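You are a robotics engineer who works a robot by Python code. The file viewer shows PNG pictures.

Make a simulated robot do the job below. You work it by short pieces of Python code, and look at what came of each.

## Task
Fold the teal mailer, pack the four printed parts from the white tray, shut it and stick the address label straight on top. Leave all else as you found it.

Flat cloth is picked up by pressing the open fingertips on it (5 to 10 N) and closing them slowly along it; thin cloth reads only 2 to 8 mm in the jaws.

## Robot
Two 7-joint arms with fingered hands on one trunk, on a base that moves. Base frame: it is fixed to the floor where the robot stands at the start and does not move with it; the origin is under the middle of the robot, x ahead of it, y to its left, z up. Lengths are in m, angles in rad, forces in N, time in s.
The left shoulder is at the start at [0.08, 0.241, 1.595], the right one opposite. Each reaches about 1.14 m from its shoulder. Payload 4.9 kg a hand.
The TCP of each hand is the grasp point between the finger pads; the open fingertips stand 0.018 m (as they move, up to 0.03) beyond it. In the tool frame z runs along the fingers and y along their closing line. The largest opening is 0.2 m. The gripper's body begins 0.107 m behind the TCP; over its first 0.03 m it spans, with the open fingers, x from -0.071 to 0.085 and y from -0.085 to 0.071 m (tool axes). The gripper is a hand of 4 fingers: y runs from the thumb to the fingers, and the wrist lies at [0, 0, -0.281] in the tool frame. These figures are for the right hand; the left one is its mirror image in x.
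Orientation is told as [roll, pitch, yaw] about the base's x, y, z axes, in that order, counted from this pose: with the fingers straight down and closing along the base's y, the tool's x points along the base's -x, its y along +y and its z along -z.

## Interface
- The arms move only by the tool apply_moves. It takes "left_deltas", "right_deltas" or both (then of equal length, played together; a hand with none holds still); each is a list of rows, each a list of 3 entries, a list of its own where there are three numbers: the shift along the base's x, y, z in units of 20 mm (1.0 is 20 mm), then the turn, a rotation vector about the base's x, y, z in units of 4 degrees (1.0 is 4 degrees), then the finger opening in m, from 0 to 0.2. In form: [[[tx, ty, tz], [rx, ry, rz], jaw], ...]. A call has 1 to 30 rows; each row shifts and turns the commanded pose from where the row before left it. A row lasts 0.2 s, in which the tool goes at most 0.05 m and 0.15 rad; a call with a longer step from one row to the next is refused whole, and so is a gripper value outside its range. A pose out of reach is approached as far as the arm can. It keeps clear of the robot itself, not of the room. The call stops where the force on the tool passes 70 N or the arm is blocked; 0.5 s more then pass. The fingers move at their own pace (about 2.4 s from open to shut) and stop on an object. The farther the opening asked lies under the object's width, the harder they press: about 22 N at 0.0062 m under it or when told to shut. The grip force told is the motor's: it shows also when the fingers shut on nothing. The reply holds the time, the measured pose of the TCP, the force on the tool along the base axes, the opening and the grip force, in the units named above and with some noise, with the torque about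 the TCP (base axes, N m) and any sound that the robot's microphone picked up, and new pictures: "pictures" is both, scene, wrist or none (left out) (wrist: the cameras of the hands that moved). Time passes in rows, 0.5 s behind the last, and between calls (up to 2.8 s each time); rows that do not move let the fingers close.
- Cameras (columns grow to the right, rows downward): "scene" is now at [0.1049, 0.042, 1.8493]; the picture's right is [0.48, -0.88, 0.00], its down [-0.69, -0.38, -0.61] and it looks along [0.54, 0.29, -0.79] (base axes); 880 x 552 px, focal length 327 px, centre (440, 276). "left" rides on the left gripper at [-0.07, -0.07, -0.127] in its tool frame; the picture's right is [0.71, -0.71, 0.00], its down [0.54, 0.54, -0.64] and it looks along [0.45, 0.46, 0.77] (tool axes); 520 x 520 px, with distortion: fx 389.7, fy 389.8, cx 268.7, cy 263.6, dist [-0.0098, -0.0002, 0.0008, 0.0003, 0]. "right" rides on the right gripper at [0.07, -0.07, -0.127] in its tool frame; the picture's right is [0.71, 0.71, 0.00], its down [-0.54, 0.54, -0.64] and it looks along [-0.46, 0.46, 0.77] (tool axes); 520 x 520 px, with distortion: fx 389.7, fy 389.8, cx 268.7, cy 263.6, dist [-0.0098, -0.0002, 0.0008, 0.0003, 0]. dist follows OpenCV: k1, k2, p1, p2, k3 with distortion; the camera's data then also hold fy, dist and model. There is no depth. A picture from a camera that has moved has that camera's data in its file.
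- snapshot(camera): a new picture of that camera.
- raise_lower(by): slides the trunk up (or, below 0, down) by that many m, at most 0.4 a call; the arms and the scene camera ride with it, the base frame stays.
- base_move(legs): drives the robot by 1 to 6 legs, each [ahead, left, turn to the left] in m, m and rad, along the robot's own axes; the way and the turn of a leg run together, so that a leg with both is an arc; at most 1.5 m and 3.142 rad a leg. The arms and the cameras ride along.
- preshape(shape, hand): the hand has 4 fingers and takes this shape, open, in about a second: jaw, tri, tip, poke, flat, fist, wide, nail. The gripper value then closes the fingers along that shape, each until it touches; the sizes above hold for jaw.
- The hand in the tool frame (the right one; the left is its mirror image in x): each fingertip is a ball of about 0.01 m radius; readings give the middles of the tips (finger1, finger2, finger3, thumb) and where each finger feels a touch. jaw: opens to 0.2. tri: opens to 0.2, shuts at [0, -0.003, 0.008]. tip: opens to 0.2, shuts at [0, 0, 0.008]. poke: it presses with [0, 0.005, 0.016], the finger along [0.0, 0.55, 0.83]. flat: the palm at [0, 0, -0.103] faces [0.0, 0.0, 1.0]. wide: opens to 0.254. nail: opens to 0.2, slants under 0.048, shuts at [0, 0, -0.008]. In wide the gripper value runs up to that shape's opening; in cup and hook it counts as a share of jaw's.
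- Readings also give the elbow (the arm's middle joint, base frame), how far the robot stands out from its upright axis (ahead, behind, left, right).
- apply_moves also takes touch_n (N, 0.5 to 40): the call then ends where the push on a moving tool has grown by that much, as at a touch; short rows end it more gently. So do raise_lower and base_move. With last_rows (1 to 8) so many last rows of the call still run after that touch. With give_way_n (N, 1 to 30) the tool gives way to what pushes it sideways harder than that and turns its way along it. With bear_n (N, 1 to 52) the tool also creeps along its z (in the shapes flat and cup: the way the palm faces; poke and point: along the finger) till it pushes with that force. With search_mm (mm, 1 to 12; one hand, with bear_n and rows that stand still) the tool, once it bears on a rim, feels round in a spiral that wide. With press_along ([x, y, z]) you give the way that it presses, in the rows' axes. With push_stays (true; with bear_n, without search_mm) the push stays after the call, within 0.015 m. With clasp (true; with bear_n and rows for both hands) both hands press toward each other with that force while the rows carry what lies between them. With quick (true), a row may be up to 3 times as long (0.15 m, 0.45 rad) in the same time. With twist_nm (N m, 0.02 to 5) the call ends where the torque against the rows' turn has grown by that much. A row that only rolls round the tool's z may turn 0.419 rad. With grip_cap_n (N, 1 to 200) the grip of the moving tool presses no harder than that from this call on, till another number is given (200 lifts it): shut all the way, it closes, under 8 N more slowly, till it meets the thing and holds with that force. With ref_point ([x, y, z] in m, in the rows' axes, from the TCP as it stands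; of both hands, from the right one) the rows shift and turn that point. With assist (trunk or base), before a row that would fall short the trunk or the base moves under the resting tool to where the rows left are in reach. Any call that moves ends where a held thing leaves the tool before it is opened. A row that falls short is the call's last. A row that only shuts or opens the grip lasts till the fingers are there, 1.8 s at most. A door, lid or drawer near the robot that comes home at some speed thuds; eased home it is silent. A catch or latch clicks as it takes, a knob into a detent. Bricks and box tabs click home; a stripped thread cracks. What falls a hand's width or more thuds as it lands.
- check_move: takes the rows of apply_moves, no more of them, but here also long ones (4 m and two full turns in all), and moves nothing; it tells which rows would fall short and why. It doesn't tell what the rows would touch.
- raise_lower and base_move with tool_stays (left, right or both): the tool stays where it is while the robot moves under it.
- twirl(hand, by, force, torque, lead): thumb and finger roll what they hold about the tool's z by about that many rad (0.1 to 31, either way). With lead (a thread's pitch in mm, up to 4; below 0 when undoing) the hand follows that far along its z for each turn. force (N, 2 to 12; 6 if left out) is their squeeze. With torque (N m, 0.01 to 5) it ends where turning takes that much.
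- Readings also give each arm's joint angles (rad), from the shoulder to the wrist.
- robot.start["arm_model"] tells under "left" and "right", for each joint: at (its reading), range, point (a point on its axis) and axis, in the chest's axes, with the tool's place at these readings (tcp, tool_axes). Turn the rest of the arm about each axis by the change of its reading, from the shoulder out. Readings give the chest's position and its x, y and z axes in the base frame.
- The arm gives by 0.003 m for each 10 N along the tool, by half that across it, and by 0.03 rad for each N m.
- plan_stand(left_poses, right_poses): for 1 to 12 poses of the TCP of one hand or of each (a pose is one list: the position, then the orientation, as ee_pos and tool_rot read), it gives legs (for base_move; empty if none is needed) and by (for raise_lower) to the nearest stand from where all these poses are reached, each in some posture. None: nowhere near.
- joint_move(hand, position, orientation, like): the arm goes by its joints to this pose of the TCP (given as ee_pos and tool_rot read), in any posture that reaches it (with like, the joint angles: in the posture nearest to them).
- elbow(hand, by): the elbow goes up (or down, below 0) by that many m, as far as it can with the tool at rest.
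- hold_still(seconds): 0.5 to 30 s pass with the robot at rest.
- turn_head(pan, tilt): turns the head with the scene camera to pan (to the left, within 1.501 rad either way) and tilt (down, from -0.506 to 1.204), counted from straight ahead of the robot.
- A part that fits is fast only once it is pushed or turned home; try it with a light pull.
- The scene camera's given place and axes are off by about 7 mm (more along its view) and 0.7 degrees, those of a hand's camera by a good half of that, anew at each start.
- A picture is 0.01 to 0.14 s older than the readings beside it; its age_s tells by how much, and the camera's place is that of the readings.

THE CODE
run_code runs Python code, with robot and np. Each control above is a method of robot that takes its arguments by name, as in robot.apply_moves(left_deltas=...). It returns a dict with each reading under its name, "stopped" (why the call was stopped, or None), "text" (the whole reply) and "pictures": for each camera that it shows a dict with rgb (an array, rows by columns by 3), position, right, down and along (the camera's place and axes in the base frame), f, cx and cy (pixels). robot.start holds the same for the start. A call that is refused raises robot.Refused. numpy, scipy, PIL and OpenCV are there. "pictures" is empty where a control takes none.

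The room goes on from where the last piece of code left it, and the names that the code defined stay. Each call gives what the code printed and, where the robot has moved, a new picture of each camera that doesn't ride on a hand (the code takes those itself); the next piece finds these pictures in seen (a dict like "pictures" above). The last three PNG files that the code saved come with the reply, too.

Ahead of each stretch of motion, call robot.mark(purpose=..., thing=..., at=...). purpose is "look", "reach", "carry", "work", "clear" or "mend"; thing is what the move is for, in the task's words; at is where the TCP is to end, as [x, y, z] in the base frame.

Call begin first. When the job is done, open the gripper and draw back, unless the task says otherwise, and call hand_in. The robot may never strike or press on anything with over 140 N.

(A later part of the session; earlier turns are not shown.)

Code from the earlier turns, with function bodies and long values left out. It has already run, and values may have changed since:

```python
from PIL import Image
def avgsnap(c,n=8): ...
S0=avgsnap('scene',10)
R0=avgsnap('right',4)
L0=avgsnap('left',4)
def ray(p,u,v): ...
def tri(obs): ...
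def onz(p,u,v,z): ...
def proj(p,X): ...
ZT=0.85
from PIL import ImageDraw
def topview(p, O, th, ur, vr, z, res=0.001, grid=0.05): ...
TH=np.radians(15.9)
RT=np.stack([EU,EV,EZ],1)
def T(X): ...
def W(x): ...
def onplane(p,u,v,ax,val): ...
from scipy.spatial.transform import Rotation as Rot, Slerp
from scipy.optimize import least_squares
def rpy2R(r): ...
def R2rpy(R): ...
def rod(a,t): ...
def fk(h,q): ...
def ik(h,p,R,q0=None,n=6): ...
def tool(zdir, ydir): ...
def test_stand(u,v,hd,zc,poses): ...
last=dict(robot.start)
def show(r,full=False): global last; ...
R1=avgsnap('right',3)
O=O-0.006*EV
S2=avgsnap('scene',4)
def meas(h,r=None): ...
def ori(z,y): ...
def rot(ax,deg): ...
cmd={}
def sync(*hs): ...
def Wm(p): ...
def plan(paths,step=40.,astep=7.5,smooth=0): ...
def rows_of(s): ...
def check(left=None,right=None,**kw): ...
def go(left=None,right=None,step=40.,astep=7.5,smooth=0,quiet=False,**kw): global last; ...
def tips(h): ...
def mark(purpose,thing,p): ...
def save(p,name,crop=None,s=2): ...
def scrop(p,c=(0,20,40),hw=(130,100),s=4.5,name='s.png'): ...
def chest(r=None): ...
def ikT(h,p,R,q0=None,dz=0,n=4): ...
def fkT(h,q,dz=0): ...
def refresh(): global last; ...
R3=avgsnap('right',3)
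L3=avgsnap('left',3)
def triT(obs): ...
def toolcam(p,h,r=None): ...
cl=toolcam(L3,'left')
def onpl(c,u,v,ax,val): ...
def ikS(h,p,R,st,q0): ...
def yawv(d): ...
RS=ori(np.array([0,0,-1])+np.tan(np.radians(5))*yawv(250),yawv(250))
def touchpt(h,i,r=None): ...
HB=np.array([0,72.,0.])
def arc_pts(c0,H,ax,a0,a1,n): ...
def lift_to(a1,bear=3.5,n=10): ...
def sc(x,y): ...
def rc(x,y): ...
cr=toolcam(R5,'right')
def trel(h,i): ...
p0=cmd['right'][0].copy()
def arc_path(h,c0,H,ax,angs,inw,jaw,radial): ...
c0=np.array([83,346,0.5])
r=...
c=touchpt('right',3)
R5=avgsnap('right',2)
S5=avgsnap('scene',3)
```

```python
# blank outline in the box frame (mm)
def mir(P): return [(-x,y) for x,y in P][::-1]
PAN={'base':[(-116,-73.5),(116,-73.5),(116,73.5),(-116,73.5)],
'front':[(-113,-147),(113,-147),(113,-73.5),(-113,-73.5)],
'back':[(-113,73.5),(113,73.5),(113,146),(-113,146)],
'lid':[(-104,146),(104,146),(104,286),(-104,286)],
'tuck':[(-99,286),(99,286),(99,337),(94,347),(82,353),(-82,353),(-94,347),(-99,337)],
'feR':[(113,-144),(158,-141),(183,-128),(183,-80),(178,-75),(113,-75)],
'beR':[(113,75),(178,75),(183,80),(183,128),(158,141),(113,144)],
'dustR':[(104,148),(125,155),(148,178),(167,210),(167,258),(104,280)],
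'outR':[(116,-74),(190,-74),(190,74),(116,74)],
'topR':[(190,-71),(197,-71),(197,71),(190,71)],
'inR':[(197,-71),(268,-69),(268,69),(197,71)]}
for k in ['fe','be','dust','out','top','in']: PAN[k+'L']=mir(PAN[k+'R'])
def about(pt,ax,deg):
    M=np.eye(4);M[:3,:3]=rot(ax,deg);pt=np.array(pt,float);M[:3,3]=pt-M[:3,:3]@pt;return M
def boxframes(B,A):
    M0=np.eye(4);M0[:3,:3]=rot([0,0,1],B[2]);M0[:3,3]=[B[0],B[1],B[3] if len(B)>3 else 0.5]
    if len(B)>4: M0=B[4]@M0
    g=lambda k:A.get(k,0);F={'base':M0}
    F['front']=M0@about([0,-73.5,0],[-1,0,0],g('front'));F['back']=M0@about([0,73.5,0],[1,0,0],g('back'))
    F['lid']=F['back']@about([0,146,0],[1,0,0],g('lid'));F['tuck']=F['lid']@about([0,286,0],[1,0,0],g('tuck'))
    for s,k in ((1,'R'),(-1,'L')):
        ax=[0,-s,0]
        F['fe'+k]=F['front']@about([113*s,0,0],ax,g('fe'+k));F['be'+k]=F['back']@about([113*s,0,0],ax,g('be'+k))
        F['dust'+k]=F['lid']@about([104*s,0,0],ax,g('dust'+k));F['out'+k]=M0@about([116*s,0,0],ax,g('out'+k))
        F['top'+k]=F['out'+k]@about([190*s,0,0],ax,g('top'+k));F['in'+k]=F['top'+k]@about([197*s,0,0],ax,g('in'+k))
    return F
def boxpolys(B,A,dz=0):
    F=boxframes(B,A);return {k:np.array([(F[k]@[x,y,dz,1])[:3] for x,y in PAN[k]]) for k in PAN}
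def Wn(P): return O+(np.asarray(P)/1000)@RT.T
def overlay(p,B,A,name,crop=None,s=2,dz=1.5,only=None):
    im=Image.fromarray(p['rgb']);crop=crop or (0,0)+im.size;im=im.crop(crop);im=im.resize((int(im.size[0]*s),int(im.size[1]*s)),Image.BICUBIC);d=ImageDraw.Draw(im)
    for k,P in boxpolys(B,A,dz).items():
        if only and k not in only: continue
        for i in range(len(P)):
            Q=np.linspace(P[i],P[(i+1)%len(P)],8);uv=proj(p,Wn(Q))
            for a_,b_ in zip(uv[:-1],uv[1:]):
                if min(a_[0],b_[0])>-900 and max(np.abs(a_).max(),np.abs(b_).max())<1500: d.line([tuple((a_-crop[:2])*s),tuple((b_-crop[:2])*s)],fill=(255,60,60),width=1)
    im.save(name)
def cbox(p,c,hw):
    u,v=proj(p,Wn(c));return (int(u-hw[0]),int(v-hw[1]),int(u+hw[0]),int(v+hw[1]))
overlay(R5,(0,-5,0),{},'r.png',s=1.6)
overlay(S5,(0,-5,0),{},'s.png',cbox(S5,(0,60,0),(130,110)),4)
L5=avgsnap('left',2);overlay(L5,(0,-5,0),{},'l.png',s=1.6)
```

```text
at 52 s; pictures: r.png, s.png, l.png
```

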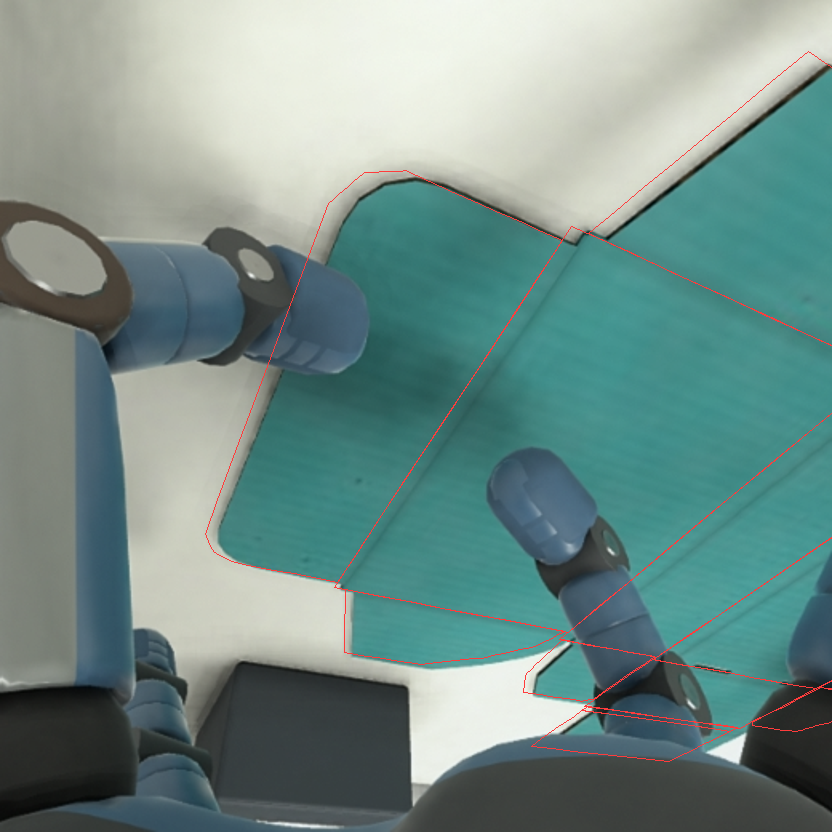

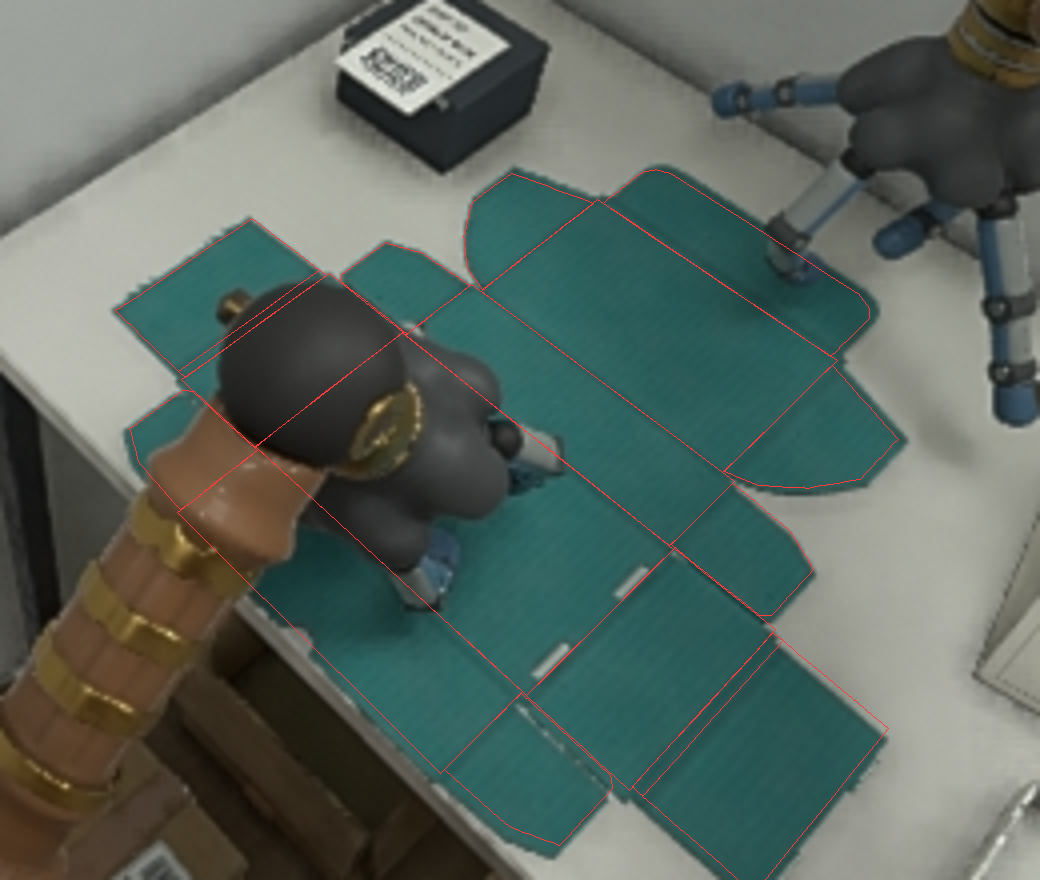

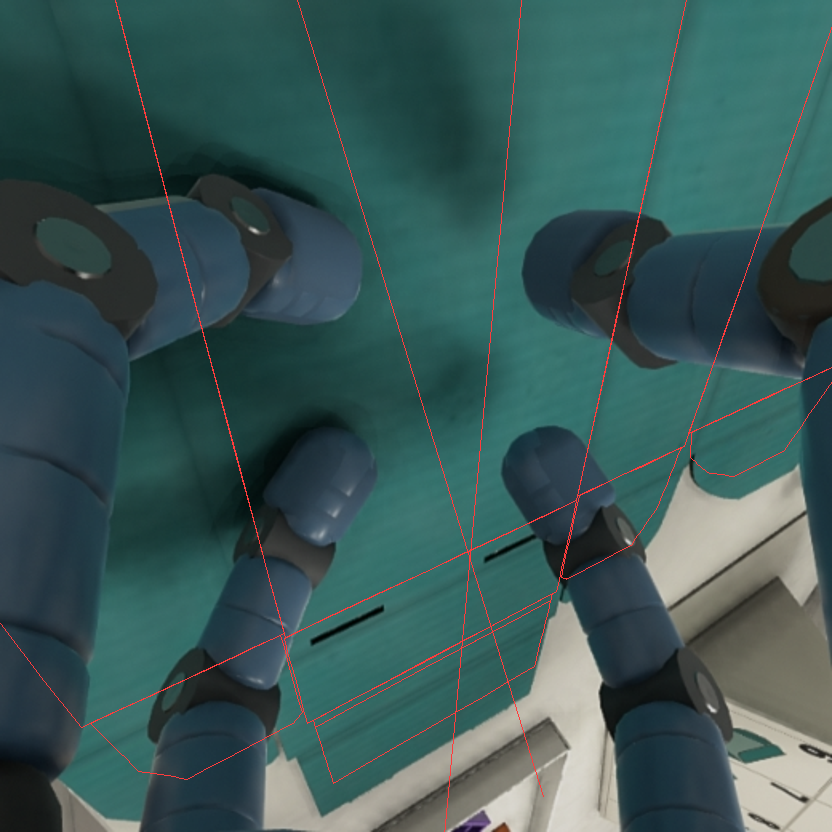

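```python
print(T(L5['position'])*1000,L5['along']@RT,L5['right']@RT,L5['down']@RT)
a_=topview(L5,O,TH,(-0.13,0.3),(-0.2,0.2),ZT+0.0025,0.0005,0.05);b_=topview(L3,O,TH,(-0.3,0.13),(-0.2,0.2),ZT+0.0025,0.0005,0.05)
im=Image.new('RGB',(1720,800));im.paste(a_,(0,0));im.paste(b_,(860,0));im.save('l.png')
```

```text
[-106.3738  -95.8548  145.8   ] [ 0.6417  0.3823 -0.6648] [-0.0022  0.8677  0.497 ] [ 0.7669 -0.3176  0.5577]
at 52 s; pictures: l.png
```

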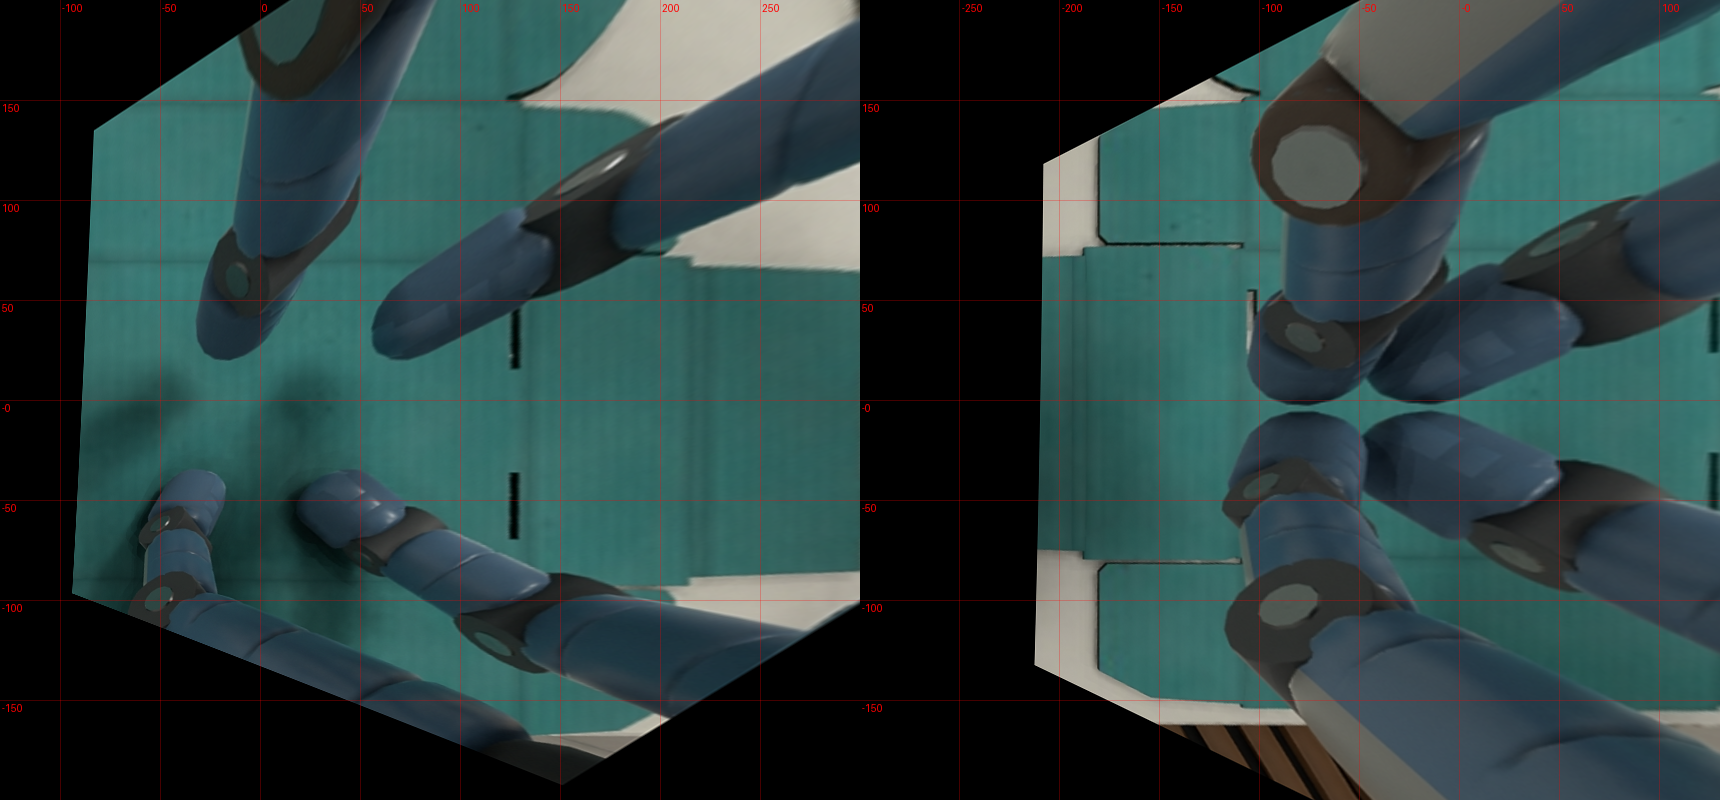

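```python
OBS=[]
def addobs(p,c,s,off,d):
    for k,(x,y) in d.items(): OBS.append((p,c,k,off[0]+x/s,off[1]+y/s))
addobs(R0,'right',2,(0,0),dict(s1=(567,708),s2=(507,769),s4=(761,852),A=(591,671),B=(477,794),dR=(316,882),fR=(665,599),iRf=(343,589),beR=(358,803)))
addobs(R1,'right',2,(0,0),dict(s1=(376,244),s2=(235,350),s3=(655,587),s4=(533,643),A=(442,177),B=(169,386),C=(723,563),D=(486,670),fR=(612,52),fL=(855,502),iLb=(627,786),feL=(868,601),beL=(483,756),dL=(325,806)))
addobs(R3,'right',2,(0,0),dict(s2=(272,437),s3=(745,581),s4=(632,657),A=(419,226),B=(223,483),C=(812,545),D=(590,691),fR=(556,57),fL=(946,455),feL=(988,553),iLf=(960,684),nR=(171,577),nL=(499,742),dL=(469,840),beL=(608,771)))
addobs(L3,'left',2,(0,0),dict(C=(323,359),D=(790,337),feL2=(45,245),feL=(53,147),nL=(986,346),fL=(94,374),beL=(1035,116),iRf=(442,822),iRb=(643,805)))
addobs(L0,'left',2,(0,0),dict(feL=(166,182),feL2=(208,146),fL=(247,55),iLf=(8,275)))
addobs(S0,'scene',8,(300,190),dict(s1=(1204,920),s2=(1236,781),s3=(733,832),s4=(785,697),A=(1203,990),B=(1263,720),C=(695,892),dR=(1430,458),dL=(803,349),nR=(1275,600),nL=(845,528),feL=(517,965)))
addobs(S2,'scene',5,(380,230),dict(s1=(615,718),s3=(339,519),s4=(409,440),C=(300,552),D=(434,398),A=(592,767),dR=(919,439),dL=(520,203),iLb=(263,296),iLf=(139,419),iRb=(926,741),feL=(172,552)))
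addobs(L5,'left',1.6,(0,0),{'iRf*':(322,815),'iRb*':(532,692),'nR*':(692,455),'s1*':(347,625)})
addobs(R5,'right',1.6,(0,0),{'dR*':(830,67),'dL*':(352,656),'nL*':(572,640),'beL*':(535,693),'s4*':(712,668)})
keys=sorted({o[2].rstrip('*') for o in OBS})
def corr(p,x):
    A=np.stack([p['right'],p['down'],p['along']],1);A2=A@Rot.from_rotvec(x[3:6]).as_matrix();q=dict(p)
    q['position']=np.array(p['position'])+A@x[:3];q['right'],q['down'],q['along']=A2.T
    return q
X0={k:T(onz(o[0],o[3],o[4],ZT))[:2] for k in keys for o in OBS if o[2]==k}
ci=dict(scene=0,left=6,right=12)
def res(x,pr=False):
    out=[]
    for p,c,k,u,v in OBS:
        i=22+2*keys.index(k.rstrip('*'));P=np.r_[x[i:i+2],x[18]]
        if k.endswith('*'): P=rod([0,0,1],x[21])@P+[x[19],x[20],0]
        e=proj(corr(p,x[ci[c]:ci[c]+6]),W(P))-[u,v]
        out+=list(e/(0.5 if c=='scene' else 1.0))
        if pr and np.linalg.norm(e)>2: print(c,k,e)
    for c,s in (('scene',1),('left',.6),('right',.6)): out+=list(x[ci[c]:ci[c]+6]/(s*np.array([.005,.005,.010,.01,.01,.01])))
    out.append((x[18]-0.0025)/0.001)
    return np.array(out)
x0=np.r_[np.zeros(18),0.0025,0,-0.007,0,np.concatenate([X0[k] for k in keys])]
s=least_squares(res,x0,loss='soft_l1',x_scale=0.005);x=s.x;res(x,True)
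CAL={c:x[ci[c]:ci[c]+6].copy() for c in ci}
for c in CAL: print(c,CAL[c][:3]*1000,np.degrees(CAL[c][3:]))
print('z',x[18]*1000,'shift',x[19:21]*1000,np.degrees(x[21]),'rms',np.sqrt(np.mean(s.fun**2)))
print({k:np.round(x[22+2*i:24+2*i]*1000,1).tolist() for i,k in enumerate(keys)})
```

```text
scene [-0.8281 -0.8167 13.7005] [-0.5165 -0.0374 -0.3131]
left [-3.1079 -0.8365 11.564 ] [ 0.5011 -0.0222 -0.2184]
right [ 3.0561 -4.631  -2.2904] [-0.2064 -0.2338 -0.454 ]
z 2.490772019415677 shift [ 1.8798 -7.7696] -0.15473099947758617 rms 0.5912091850235016
{'A': [116.2, -80.5], 'B': [115.7, 70.2], 'C': [-110.9, -80.5], 'D': [-110.7, 70.4], 'beL': [-177.8, 121.9], 'beR': [183.4, 122.9], 'dL': [-165.9, 254.3], 'dR': [169.1, 255.3], 'fL': [-109.4, -150.4], 'fR': [114.7, -150.5], 'feL': [-177.3, -133.2], 'feL2': [-152.1, -146.0], 'iLb': [-261.5, 63.2], 'iLf': [-261.1, -73.0], 'iRb': [267.8, 64.1], 'iRf': [266.8, -73.3], 'nL': [-103.8, 142.1], 'nR': [107.4, 141.9], 's1': [111.7, -45.0], 's2': [111.3, 33.4], 's3': [-106.1, -44.7], 's4': [-106.4, 33.5]}
at 52 s; pictures: none, as the robot has not moved
```

```python
PAN.update({'base':[(-115.5,-74),(115.5,-74),(115.5,74),(-115.5,74)],'front':[(-112.5,-145),(112.5,-145),(112.5,-74),(-112.5,-74)],'back':[(-112.5,74),(112.5,74),(112.5,145.5),(-112.5,145.5)],
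'lid':[(-104,145.5),(104,145.5),(104,287),(-104,287)],'tuck':[(-99,287),(99,287),(99,337),(94,347),(82,353),(-82,353),(-94,347),(-99,337)],
'feR':[(112.5,-143),(155,-140.7),(180.4,-128),(180.4,-80),(176,-76),(112.5,-76)],'beR':[(112.5,76),(176,76),(180.4,80),(180.4,128),(155,140.7),(112.5,143)],
'dustR':[(104,148),(125,155),(148,178),(167.5,210),(167.5,260),(104,282)],'outR':[(115.5,-74.5),(187.5,-74.5),(187.5,74.5),(115.5,74.5)],'topR':[(187.5,-70.5),(194.5,-70.5),(194.5,70.5),(187.5,70.5)],'inR':[(194.5,-70.5),(264.3,-68.5),(264.3,68.5),(194.5,70.5)]})
for k in ['fe','be','dust','out','top','in']: PAN[k+'L']=mir(PAN[k+'R'])
def boxframes(B,A):
    M0=np.eye(4);M0[:3,:3]=rot([0,0,1],B[2]);M0[:3,3]=[B[0],B[1],B[3] if len(B)>3 else 1.0]
    if len(B)>4: M0=B[4]@M0
    g=lambda k:A.get(k,0);F={'base':M0}
    F['front']=M0@about([0,-74,0],[-1,0,0],g('front'));F['back']=M0@about([0,74,0],[1,0,0],g('back'))
    F['lid']=F['back']@about([0,145.5,0],[1,0,0],g('lid'));F['tuck']=F['lid']@about([0,287,0],[1,0,0],g('tuck'))
    for s,k in ((1,'R'),(-1,'L')):
        ax=[0,-s,0]
        F['fe'+k]=F['front']@about([112.5*s,0,0],ax,g('fe'+k));F['be'+k]=F['back']@about([112.5*s,0,0],ax,g('be'+k))
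        F['dust'+k]=F['lid']@about([104*s,0,0],ax,g('dust'+k));F['out'+k]=M0@about([115.5*s,0,0],ax,g('out'+k))
        F['top'+k]=F['out'+k]@about([187.5*s,0,0],ax,g('top'+k));F['in'+k]=F['top'+k]@about([194.5*s,0,0],ax,g('in'+k))
    return F
def snap(c,n=3): return corr(avgsnap(c,n),CAL[c])
B=[4.6,-13.1,-0.15]
print('table edge',[T(onz(corr(R3,CAL['right']),x/2,y/2,ZT))*1000 for x,y in [(545,0),(1040,505)]],[T(onz(corr(L3,CAL['left']),x/2,y/2,ZT))*1000 for x,y in [(0,270),(110,448)]])
mark('mend','lid edge of the teal mailer',(68,322,9))
r=go(left=[(None,)]*4,bear_n=28,press_along=[0,0,-1],push_stays=True,quiet=True)
r=go(right=[((68,322,20),RS,0.054)],step=20,quiet=True)
r=go(right=[((68,322,3),RS,0.054)],step=2.5,touch_n=2,quiet=True)
print('rel',trel('right',3),touchpt('right',3),tips('right')[3])
p0=cmd['right'][0].copy()
mark('work','lid and back wall of the teal mailer',(65,310,8))
r=go(right=[(p0+3*yawv(250)+[0,0,-1],RS,0.054),(p0+20*yawv(250)+[0,0,-1],RS,0.054)],step=1.5,touch_n=7)
print('rel',trel('right',3),touchpt('right',3),tips('right')[3])
```

```text
table edge [array([ 126.5976, -158.9159,    0.    ]), array([-169.7333, -164.1163,    0.    ])] [array([-144.1781, -162.4046,    0.    ]), array([ -77.4582, -158.258 ,    0.    ])]
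  ! right off cmd by [-1.1  0.1 -2.3] deg 0.4
rel [0.6 4.8 9.8] [ 79.3361 351.1754   0.2641] [ 80.6855 356.7052   9.5937]
t=58.9 stopped=stopped in row 10 (right hand): the force on the tool changed by as much as was asked; the commanded pose now lies on the row's line, as far along as the tool got
 L p[-10.3 -32.2  34. ] z[-0.    0.5  -0.87] y[ 0.71 -0.61 -0.35] F[-0.9 -0.7 28.3] w0.0588 g0.0 jaw el[  17. -517.   50.]
 R p[ 65.2 315.6  10.9] z[-0.03 -0.08 -1.  ] y[-0.34 -0.94  0.09] F[1.2 5.4 2.1] w0.0542 g0.0 nail el[302. -10. 284.]
 {'left_still pressing with': 28, 'left_touch': [[-0.0378, 0.0064, 0.0192], [-0.0062, 0.0378, 0.0186], None, None], 'right_touch': [None, None, None, [0.0039, -0.0352, 0.0074]], "right joints allow a turn about the tool's z of": [5.411, -0.873], 'stops so far': 1, 'stopped in row 10 (right hand)': "the force on the tool changed by as much as was asked; the commanded pose now lies on the row's line, as far along as the tool got"}
rel [3.6 3.5 9.7] [ 80.7165 346.5547   0.4578] [ 78.8579 351.8509   9.8278]
at 59 s; pictures: scene
```

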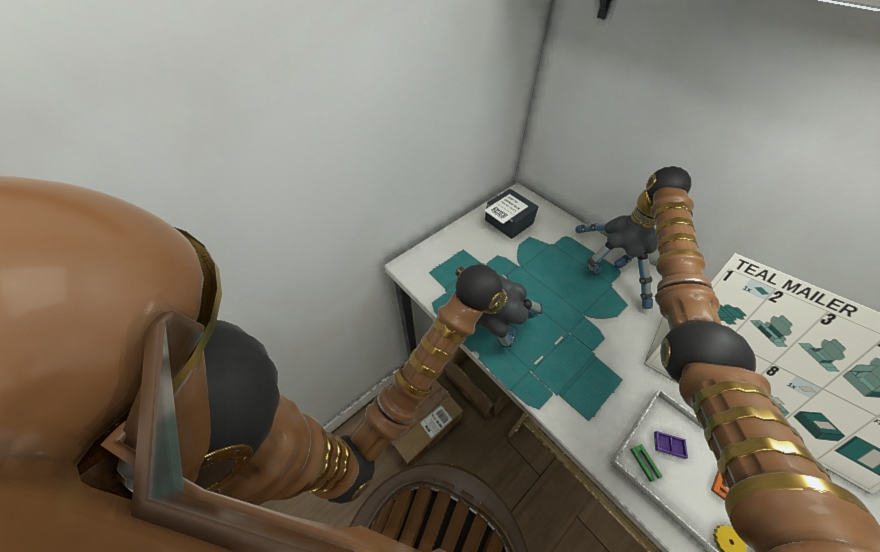

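```python
HB=np.array([0,64.,1.])
def st(h='right',i=3):
    c=touchpt(h,i);mf=last.get(h+'_mean force');print('rel',trel(h,i),'c',c,'meanF',None if mf is None else np.round(np.array(mf)@RT,2),'tip',tips(h)[i].round(1),'ft',last[h+'_fingertips'][i])
    if c is not None and mf is not None:
        d=c-HB;a=np.arctan2(d[2],d[1]);F=np.array(mf)@RT;print('  alpha %.1f r %.1f  radial %.2f tang %.2f'%(np.degrees(a),np.hypot(d[1],d[2]),F[1]*np.cos(a)+F[2]*np.sin(a),-F[1]*np.sin(a)+F[2]*np.cos(a)))
c0=np.array([83,346,0.5])
r=go(right=arc_path('right',c0,HB,[1,0,0],[0,0.3,0.7,1.2,1.8,2.4,3],[1,1,1,1,1,1,1],0.054,[0,1,0])+[(None,)]*3,quiet=True)
st()
R6=snap('right',2);save(R6,'r.png',s=1.6)
```

```text
! right off cmd by [ 0.2  1.2 -2.1] deg 0.2
rel [6.3 3.2 9.8] c [ 82.7692 344.5328  14.0384] meanF [0.9  8.61 0.14] tip [ 78.3 350.5  23.6] ft [0.0001, -0.0372, -0.0033]
  alpha 2.7 r 280.8  radial 8.61 tang -0.26
at 61 s; pictures: scene, r.png
```

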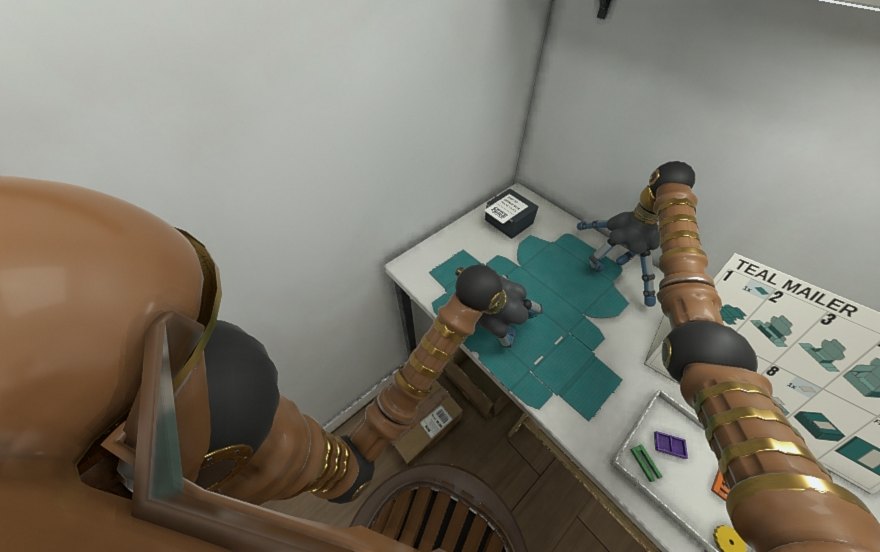

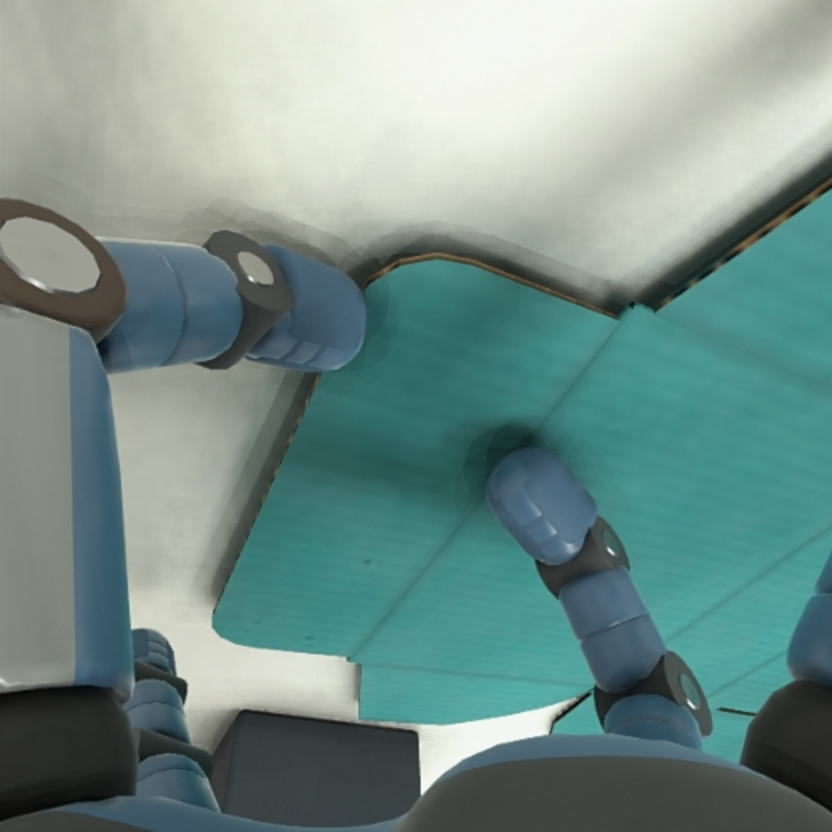

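```python
def arc_to(a1,da,inw=0,jaw=0.054):
    c=touchpt('right',3);d=c-HB;a0=np.degrees(np.arctan2(d[2],d[1]));n=max(1,int(round((a1-a0)/da)))
    rad=np.array([0,d[1],d[2]]);rad/=np.linalg.norm(rad)
    return go(right=arc_path('right',c,HB,[1,0,0],[(a1-a0)*k/n for k in range(1,n+1)],[inw*k/n for k in range(1,n+1)],jaw,rad)+[(None,)]*2,quiet=True)
r=arc_to(7,0.9);st()
R6=snap('right',2);save(R6,'r.png',s=1.6)
```

```text
! right off cmd by [ 1.4  1.9 -2.2] deg 0.2
rel [5.7 4.7 9.5] c [ 82.9611 342.2914  35.6343] meanF [1.93 8.81 1.23] tip [ 79.5 349.4  44.7] ft [0.0001, -0.0372, -0.0033]
  alpha 7.1 r 280.4  radial 8.89 tang 0.13
at 63 s; pictures: scene, r.png
```

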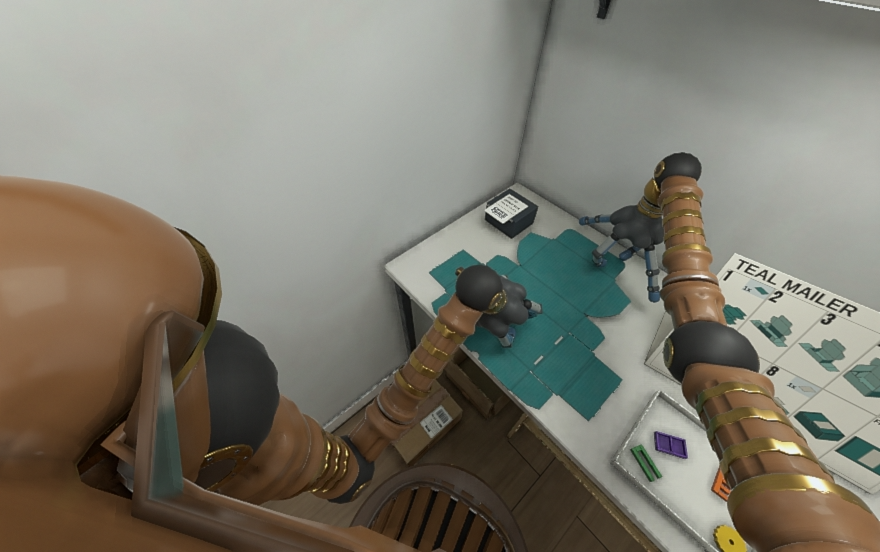

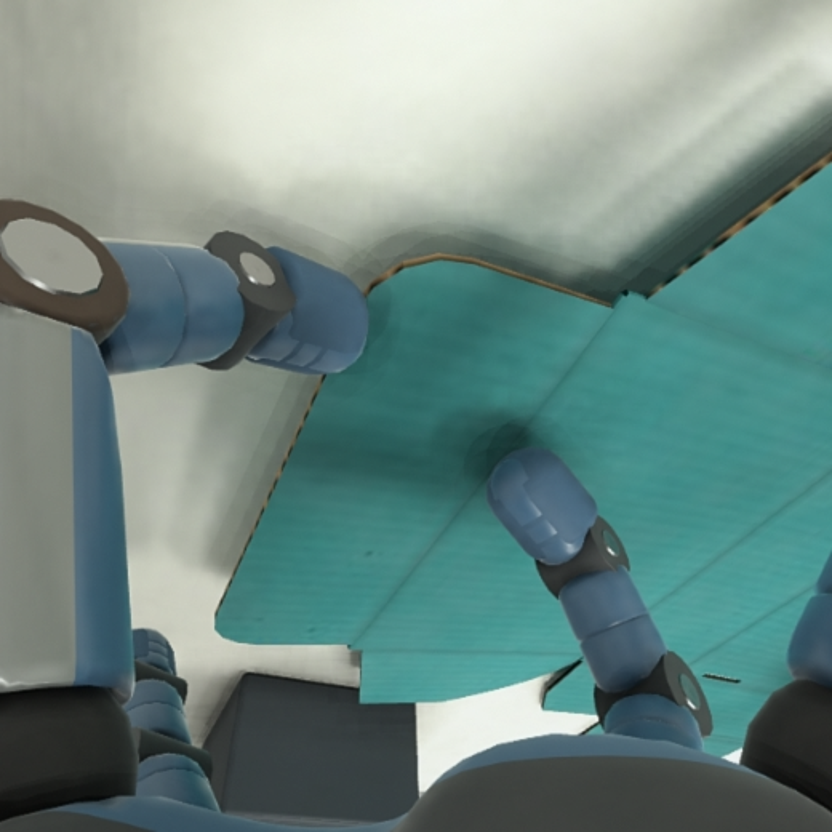

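```python
def radialF():
    c=touchpt('right',3)
    if c is None: return None
    d=c-HB;F=np.array(last['right_mean force'])@RT;return (F[1]*d[1]+F[2]*d[2])/np.hypot(d[1],d[2])
mark('work','lid and back wall of the teal mailer',(66,235,208))
for a1,da in [(15,1.3),(28,1.8),(45,2.2)]:
    f=radialF()
    if f is None or f<2: break
    r=arc_to(a1,da,inw=float(np.clip((7.5-f)*0.3,-1.5,1.5)));st()
R6=snap('right',2);save(R6,'r.png',s=1.6)
```

```text
! right off cmd by [ 1.2  1.3 -2. ] deg 0.2
rel [ 6.2  5.2 10.9] c [ 82.3855 333.1604  73.7623] meanF [1.88 8.24 1.2 ] tip [ 78.7 341.   84.2] ft [-0.0003, -0.0362, -0.0044]
  alpha 15.1 r 278.8  radial 8.27 tang -0.99
  ! right off cmd by [ 0.  -0.6 -2. ] deg 0.3
rel None c None meanF [ 0.12 -1.03 -0.18] tip [ 77.6 316.4 142.2] ft [-0.0003, -0.0362, -0.0044]
at 66 s; pictures: scene, r.png
```

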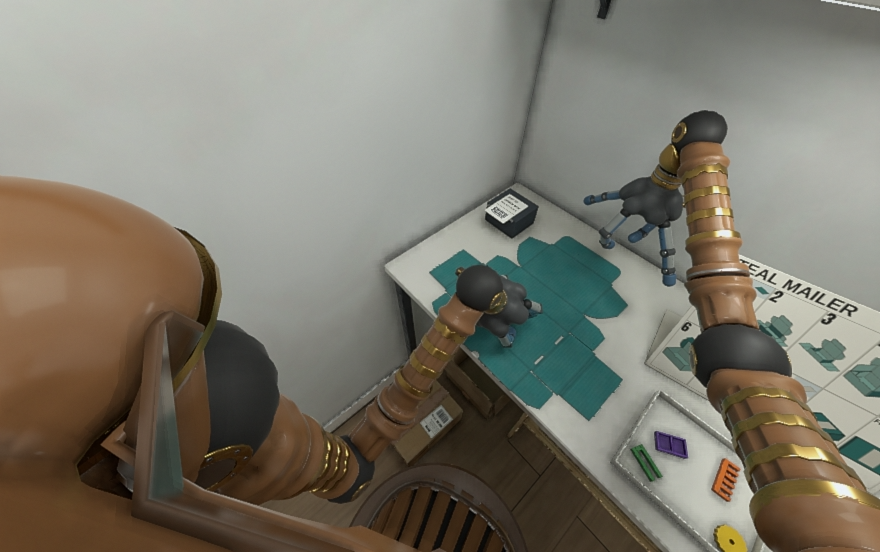

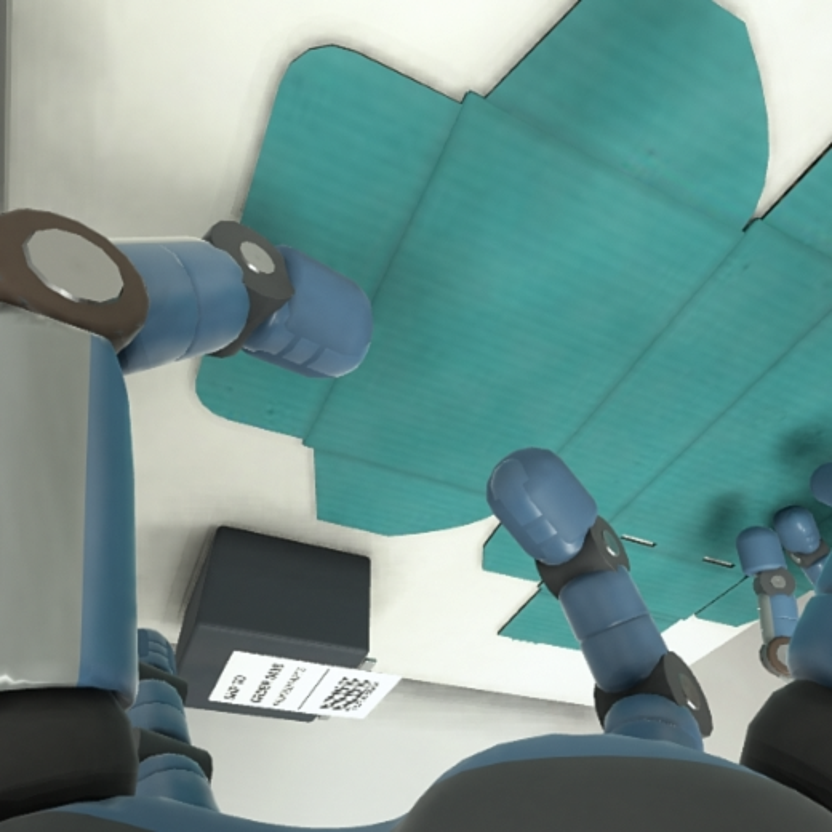

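```python
def toolcam2(c):
    # calibrated camera in the tool frame
    s=1 if c=='right' else -1
    return corr(cr if c=='right' else cl,CAL[c])
cR=toolcam2('right');cL=toolcam2('left')
print('nail.04 thumb',onpl(cR,118,343,0,0.012),onpl(cR,345,345,0,0.0105),'f2',onpl(cR,853,853,0,0.012),onpl(cR,750,668,0,0.0105))
print('nail.054 thumb',onpl(cR,92,331,0,0.012),onpl(cR,318,320,0,0.0105),'f2',onpl(cR,862,862,0,0.012),onpl(cR,763,679,0,0.0105))
print('jaw.011',onpl(cL,862,412,0,-0.012),onpl(cL,645,413,0,-0.0105),'f2',onpl(cL,275,812,0,-0.012),onpl(cL,385,603,0,-0.0105))
print('jaw.06',onpl(cL,815*1.25,255*1.25,0,-0.012),onpl(cL,612*1.25,257*1.25,0,-0.0105),'f2',onpl(cL,174*1.25,691*1.25,0,-0.012),onpl(cL,252*1.25,535*1.25,0,-0.0105))
print('jaw.2 f2',onpl(cR,902,912,0,0.012),onpl(cR,872,770,0,0.0105))
print('nail f3',onpl(cR,172,918,1,-0.012),onpl(cR,152,845,1,-0.0105))
S6=snap('scene',5)
save(S6,'s.png',(560,90,800,330),5)
```

```text
nail.04 thumb [ 12.  -76.4 -42.5] [ 10.5 -51.8  -6.8] f2 [ 12.   85.9 -43.5] [10.5 63.6 -6.5]
nail.054 thumb [ 12.  -79.1 -43.4] [ 10.5 -57.4  -5.9] f2 [ 12.   89.1 -44.3] [10.5 68.8 -6.7]
jaw.011 [-12.  -56.3 -44.2] [-10.5 -29.3 -11.2] f2 [-12.   56.8 -44.2] [-10.5  37.5  -5.9]
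jaw.06 [-12.  -72.6 -45.9] [-10.5 -51.5 -11.9] f2 [-12.   74.  -47.2] [-10.5  60.4  -9.2]
jaw.2 f2 [ 12.  101.8 -50.6] [ 10.5 118.4  -8.3]
nail f3 [-82.6 -12.  -59.2] [-115.1  -10.5  -32.2]
at 66 s; pictures: s.png
```

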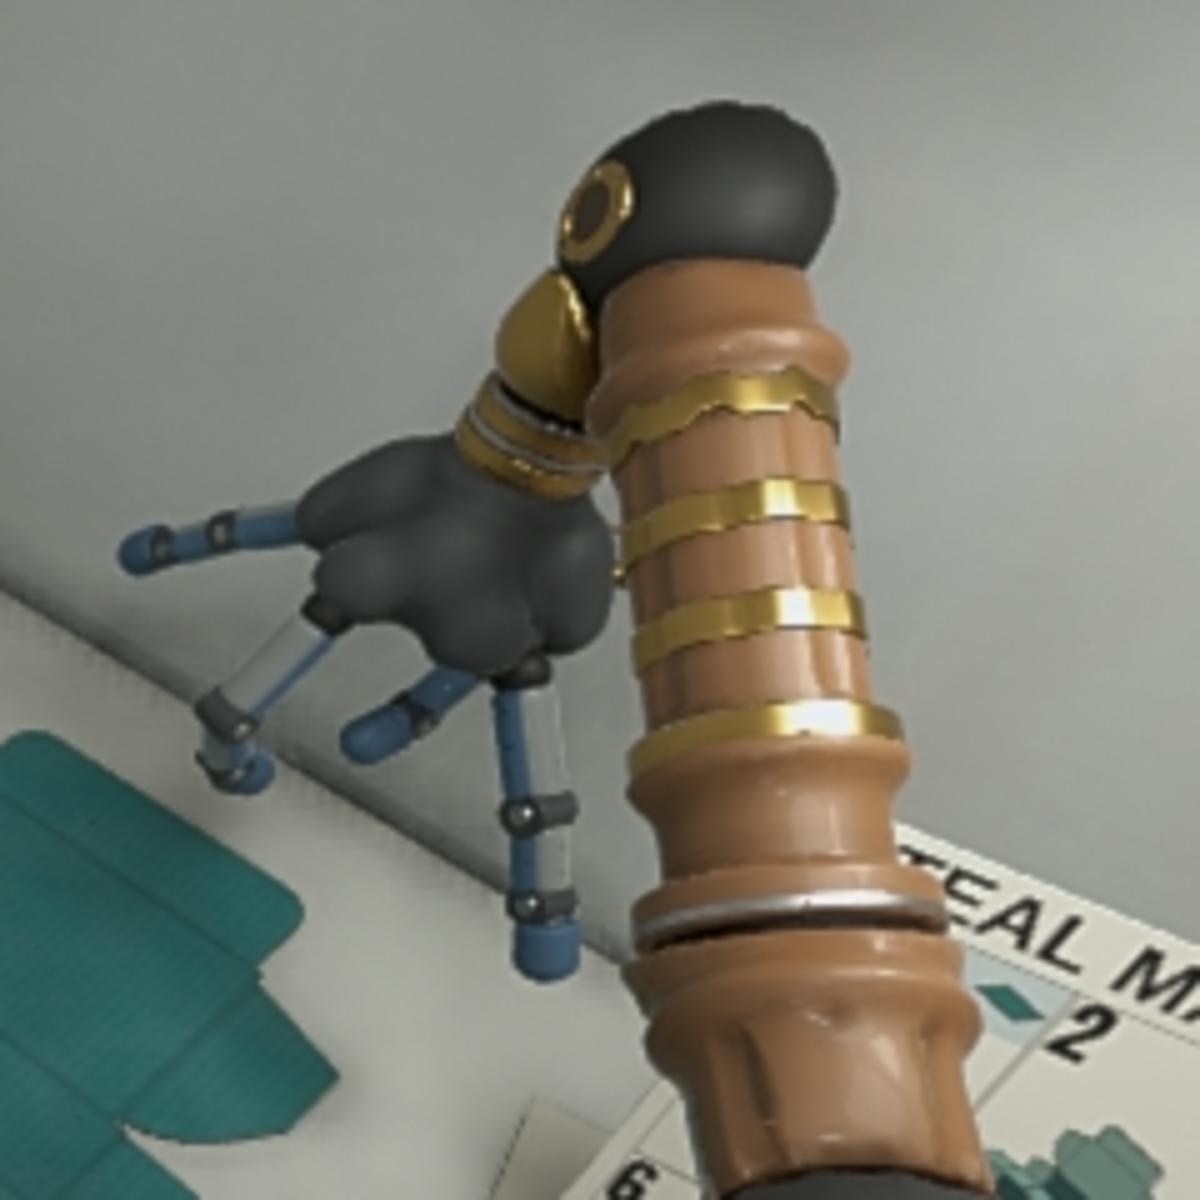

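```python
# caps: (camera, group, axis of the finger, sign, side offset, pixel at 2x)
CAPS=[('right','n40P',1,-1,12,(118,343)),('right','n40P',1,1,12,(853,853)),('right','n40D',1,-1,10.5,(345,345)),('right','n40D',1,1,10.5,(750,668)),
('right','n54P',1,-1,12,(92,331)),('right','n54P',1,1,12,(862,862)),('right','n54D',1,-1,10.5,(318,320)),('right','n54D',1,1,10.5,(763,679)),
('right','j200P',1,1,12,(902,912)),('right','j200P',0,-1,-12,(178,910)),('right','j200D',1,1,10.5,(872,770)),('right','j200D',0,-1,-10.5,(210,765)),
('left','j11P',1,-1,-12,(862,412)),('left','j11P',1,1,-12,(275,812)),('left','j11P',0,-1,-12,(270,419)),('left','j11P',0,1,-12,(825,815)),
('left','j11D',1,-1,-10.5,(645,413)),('left','j11D',1,1,-10.5,(385,603)),('left','j11D',0,-1,-10.5,(439,377)),('left','j11D',0,1,-10.5,(714,604)),
('left','j60P',1,-1,-12,(1025,319)),('left','j60P',1,1,-12,(217,864)),('left','j60P',0,-1,-12,(91,307)),('left','j60P',0,1,-12,(884,866)),
('left','j60D',1,-1,-10.5,(765,321)),('left','j60D',1,1,-10.5,(315,669)),('left','j60D',0,-1,-10.5,(310,270)),('left','j60D',0,1,-10.5,(781,665))]
TIP={'n40':(30.2,-8.4),'n54':(36,-4),'j200':(109.5,8),'j11':(15.4,8),'j60':(40,8.3)}
gk=sorted({c[1] for c in CAPS});N0=len(x)
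def res2(z,pr=False):
    out=list(res(z[:N0]));G={k:z[N0+2*i:N0+2*i+2] for i,k in enumerate(gk)}
    for c,k,ax,sg,off,px in CAPS:
        P=np.zeros(3);P[ax]=sg*G[k][0];P[1-ax]=off/1000;P[2]=G[k][1]
        e=proj(corr(cr if c=='right' else cl,z[ci[c]:ci[c]+6]),P)-np.array(px)/2
        w=6. if (c=='left' and ax==1 and sg==-1) else 2.
        out+=list(e/w)
        if pr and np.linalg.norm(e)>4: print(c,k,ax,sg,e)
    for t,v in TIP.items():
        out.append((np.linalg.norm(G[t+'P']-G[t+'D'])-z[-2])/0.001);out.append((np.linalg.norm(G[t+'D']-np.array(v)/1000)-z[-1])/0.0007)
    return np.array(out)
z0=np.r_[x,np.concatenate([[0.07,-0.05] if k[-1]=='P' else [0.05,-0.015] for k in gk]),0.04,0.024]
s2=least_squares(res2,z0,loss='soft_l1',x_scale=0.005);z=s2.x;res2(z,True)
for c in ci: print(c,z[ci[c]:ci[c]+3]*1000,np.degrees(z[ci[c]+3:ci[c]+6]))
print('z',z[18]*1000,'shift',z[19:21]*1000,np.degrees(z[21]),'rms',np.sqrt(np.mean(s2.fun**2)),'links',z[-2:]*1000)
print({k:np.round(z[N0+2*i:N0+2*i+2]*1000,1).tolist() for i,k in enumerate(gk)})
print({k:np.round(z[22+2*i:24+2*i]*1000,1).tolist() for i,k in enumerate(keys)})
```

```text
left j11P 1 -1 [-10.4886   4.3244]
left j11D 1 -1 [  8.7672 -16.8673]
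left j60D 1 -1 [ 14.9454 -22.9239]
scene [ 0.1829 -1.3026 11.6912] [-0.4971 -0.0472 -0.335 ]
left [-1.3126 -0.6571 11.2192] [ 0.5476 -0.1944 -0.3067]
right [-1.4011 -3.5757 -2.9654] [-0.082   0.1682 -0.3696]
z 2.329259077811406 shift [ 0.9301 -7.7772] -0.08908252756711145 rms 0.7465891920619901 links [41.6768 25.3965]
{'j11D': [35.2, -7.9], 'j11P': [55.4, -44.9], 'j200D': [104.3, -16.5], 'j200P': [90.6, -55.7], 'j60D': [59.2, -8.5], 'j60P': [74.4, -47.1], 'n40D': [55.2, -12.7], 'n40P': [78.5, -47.2], 'n54D': [60.4, -12.1], 'n54P': [81.2, -48.1]}
{'A': [117.6, -78.8], 'B': [116.7, 71.7], 'C': [-110.7, -79.5], 'D': [-110.5, 71.7], 'beL': [-177.8, 123.1], 'beR': [184.3, 122.6], 'dL': [-165.9, 255.9], 'dR': [169.4, 257.1], 'fL': [-109.3, -149.7], 'fR': [116.4, -148.8], 'feL': [-177.4, -132.6], 'feL2': [-152.0, -145.7], 'iLb': [-261.6, 64.4], 'iLf': [-261.4, -72.3], 'iRb': [268.9, 65.0], 'iRf': [268.3, -72.7], 'nL': [-103.7, 143.3], 'nR': [108.6, 143.0], 's1': [112.8, -43.7], 's2': [112.3, 35.0], 's3': [-105.8, -43.4], 's4': [-106.2, 34.7]}
at 66 s; pictures: none, as the robot has not moved
```

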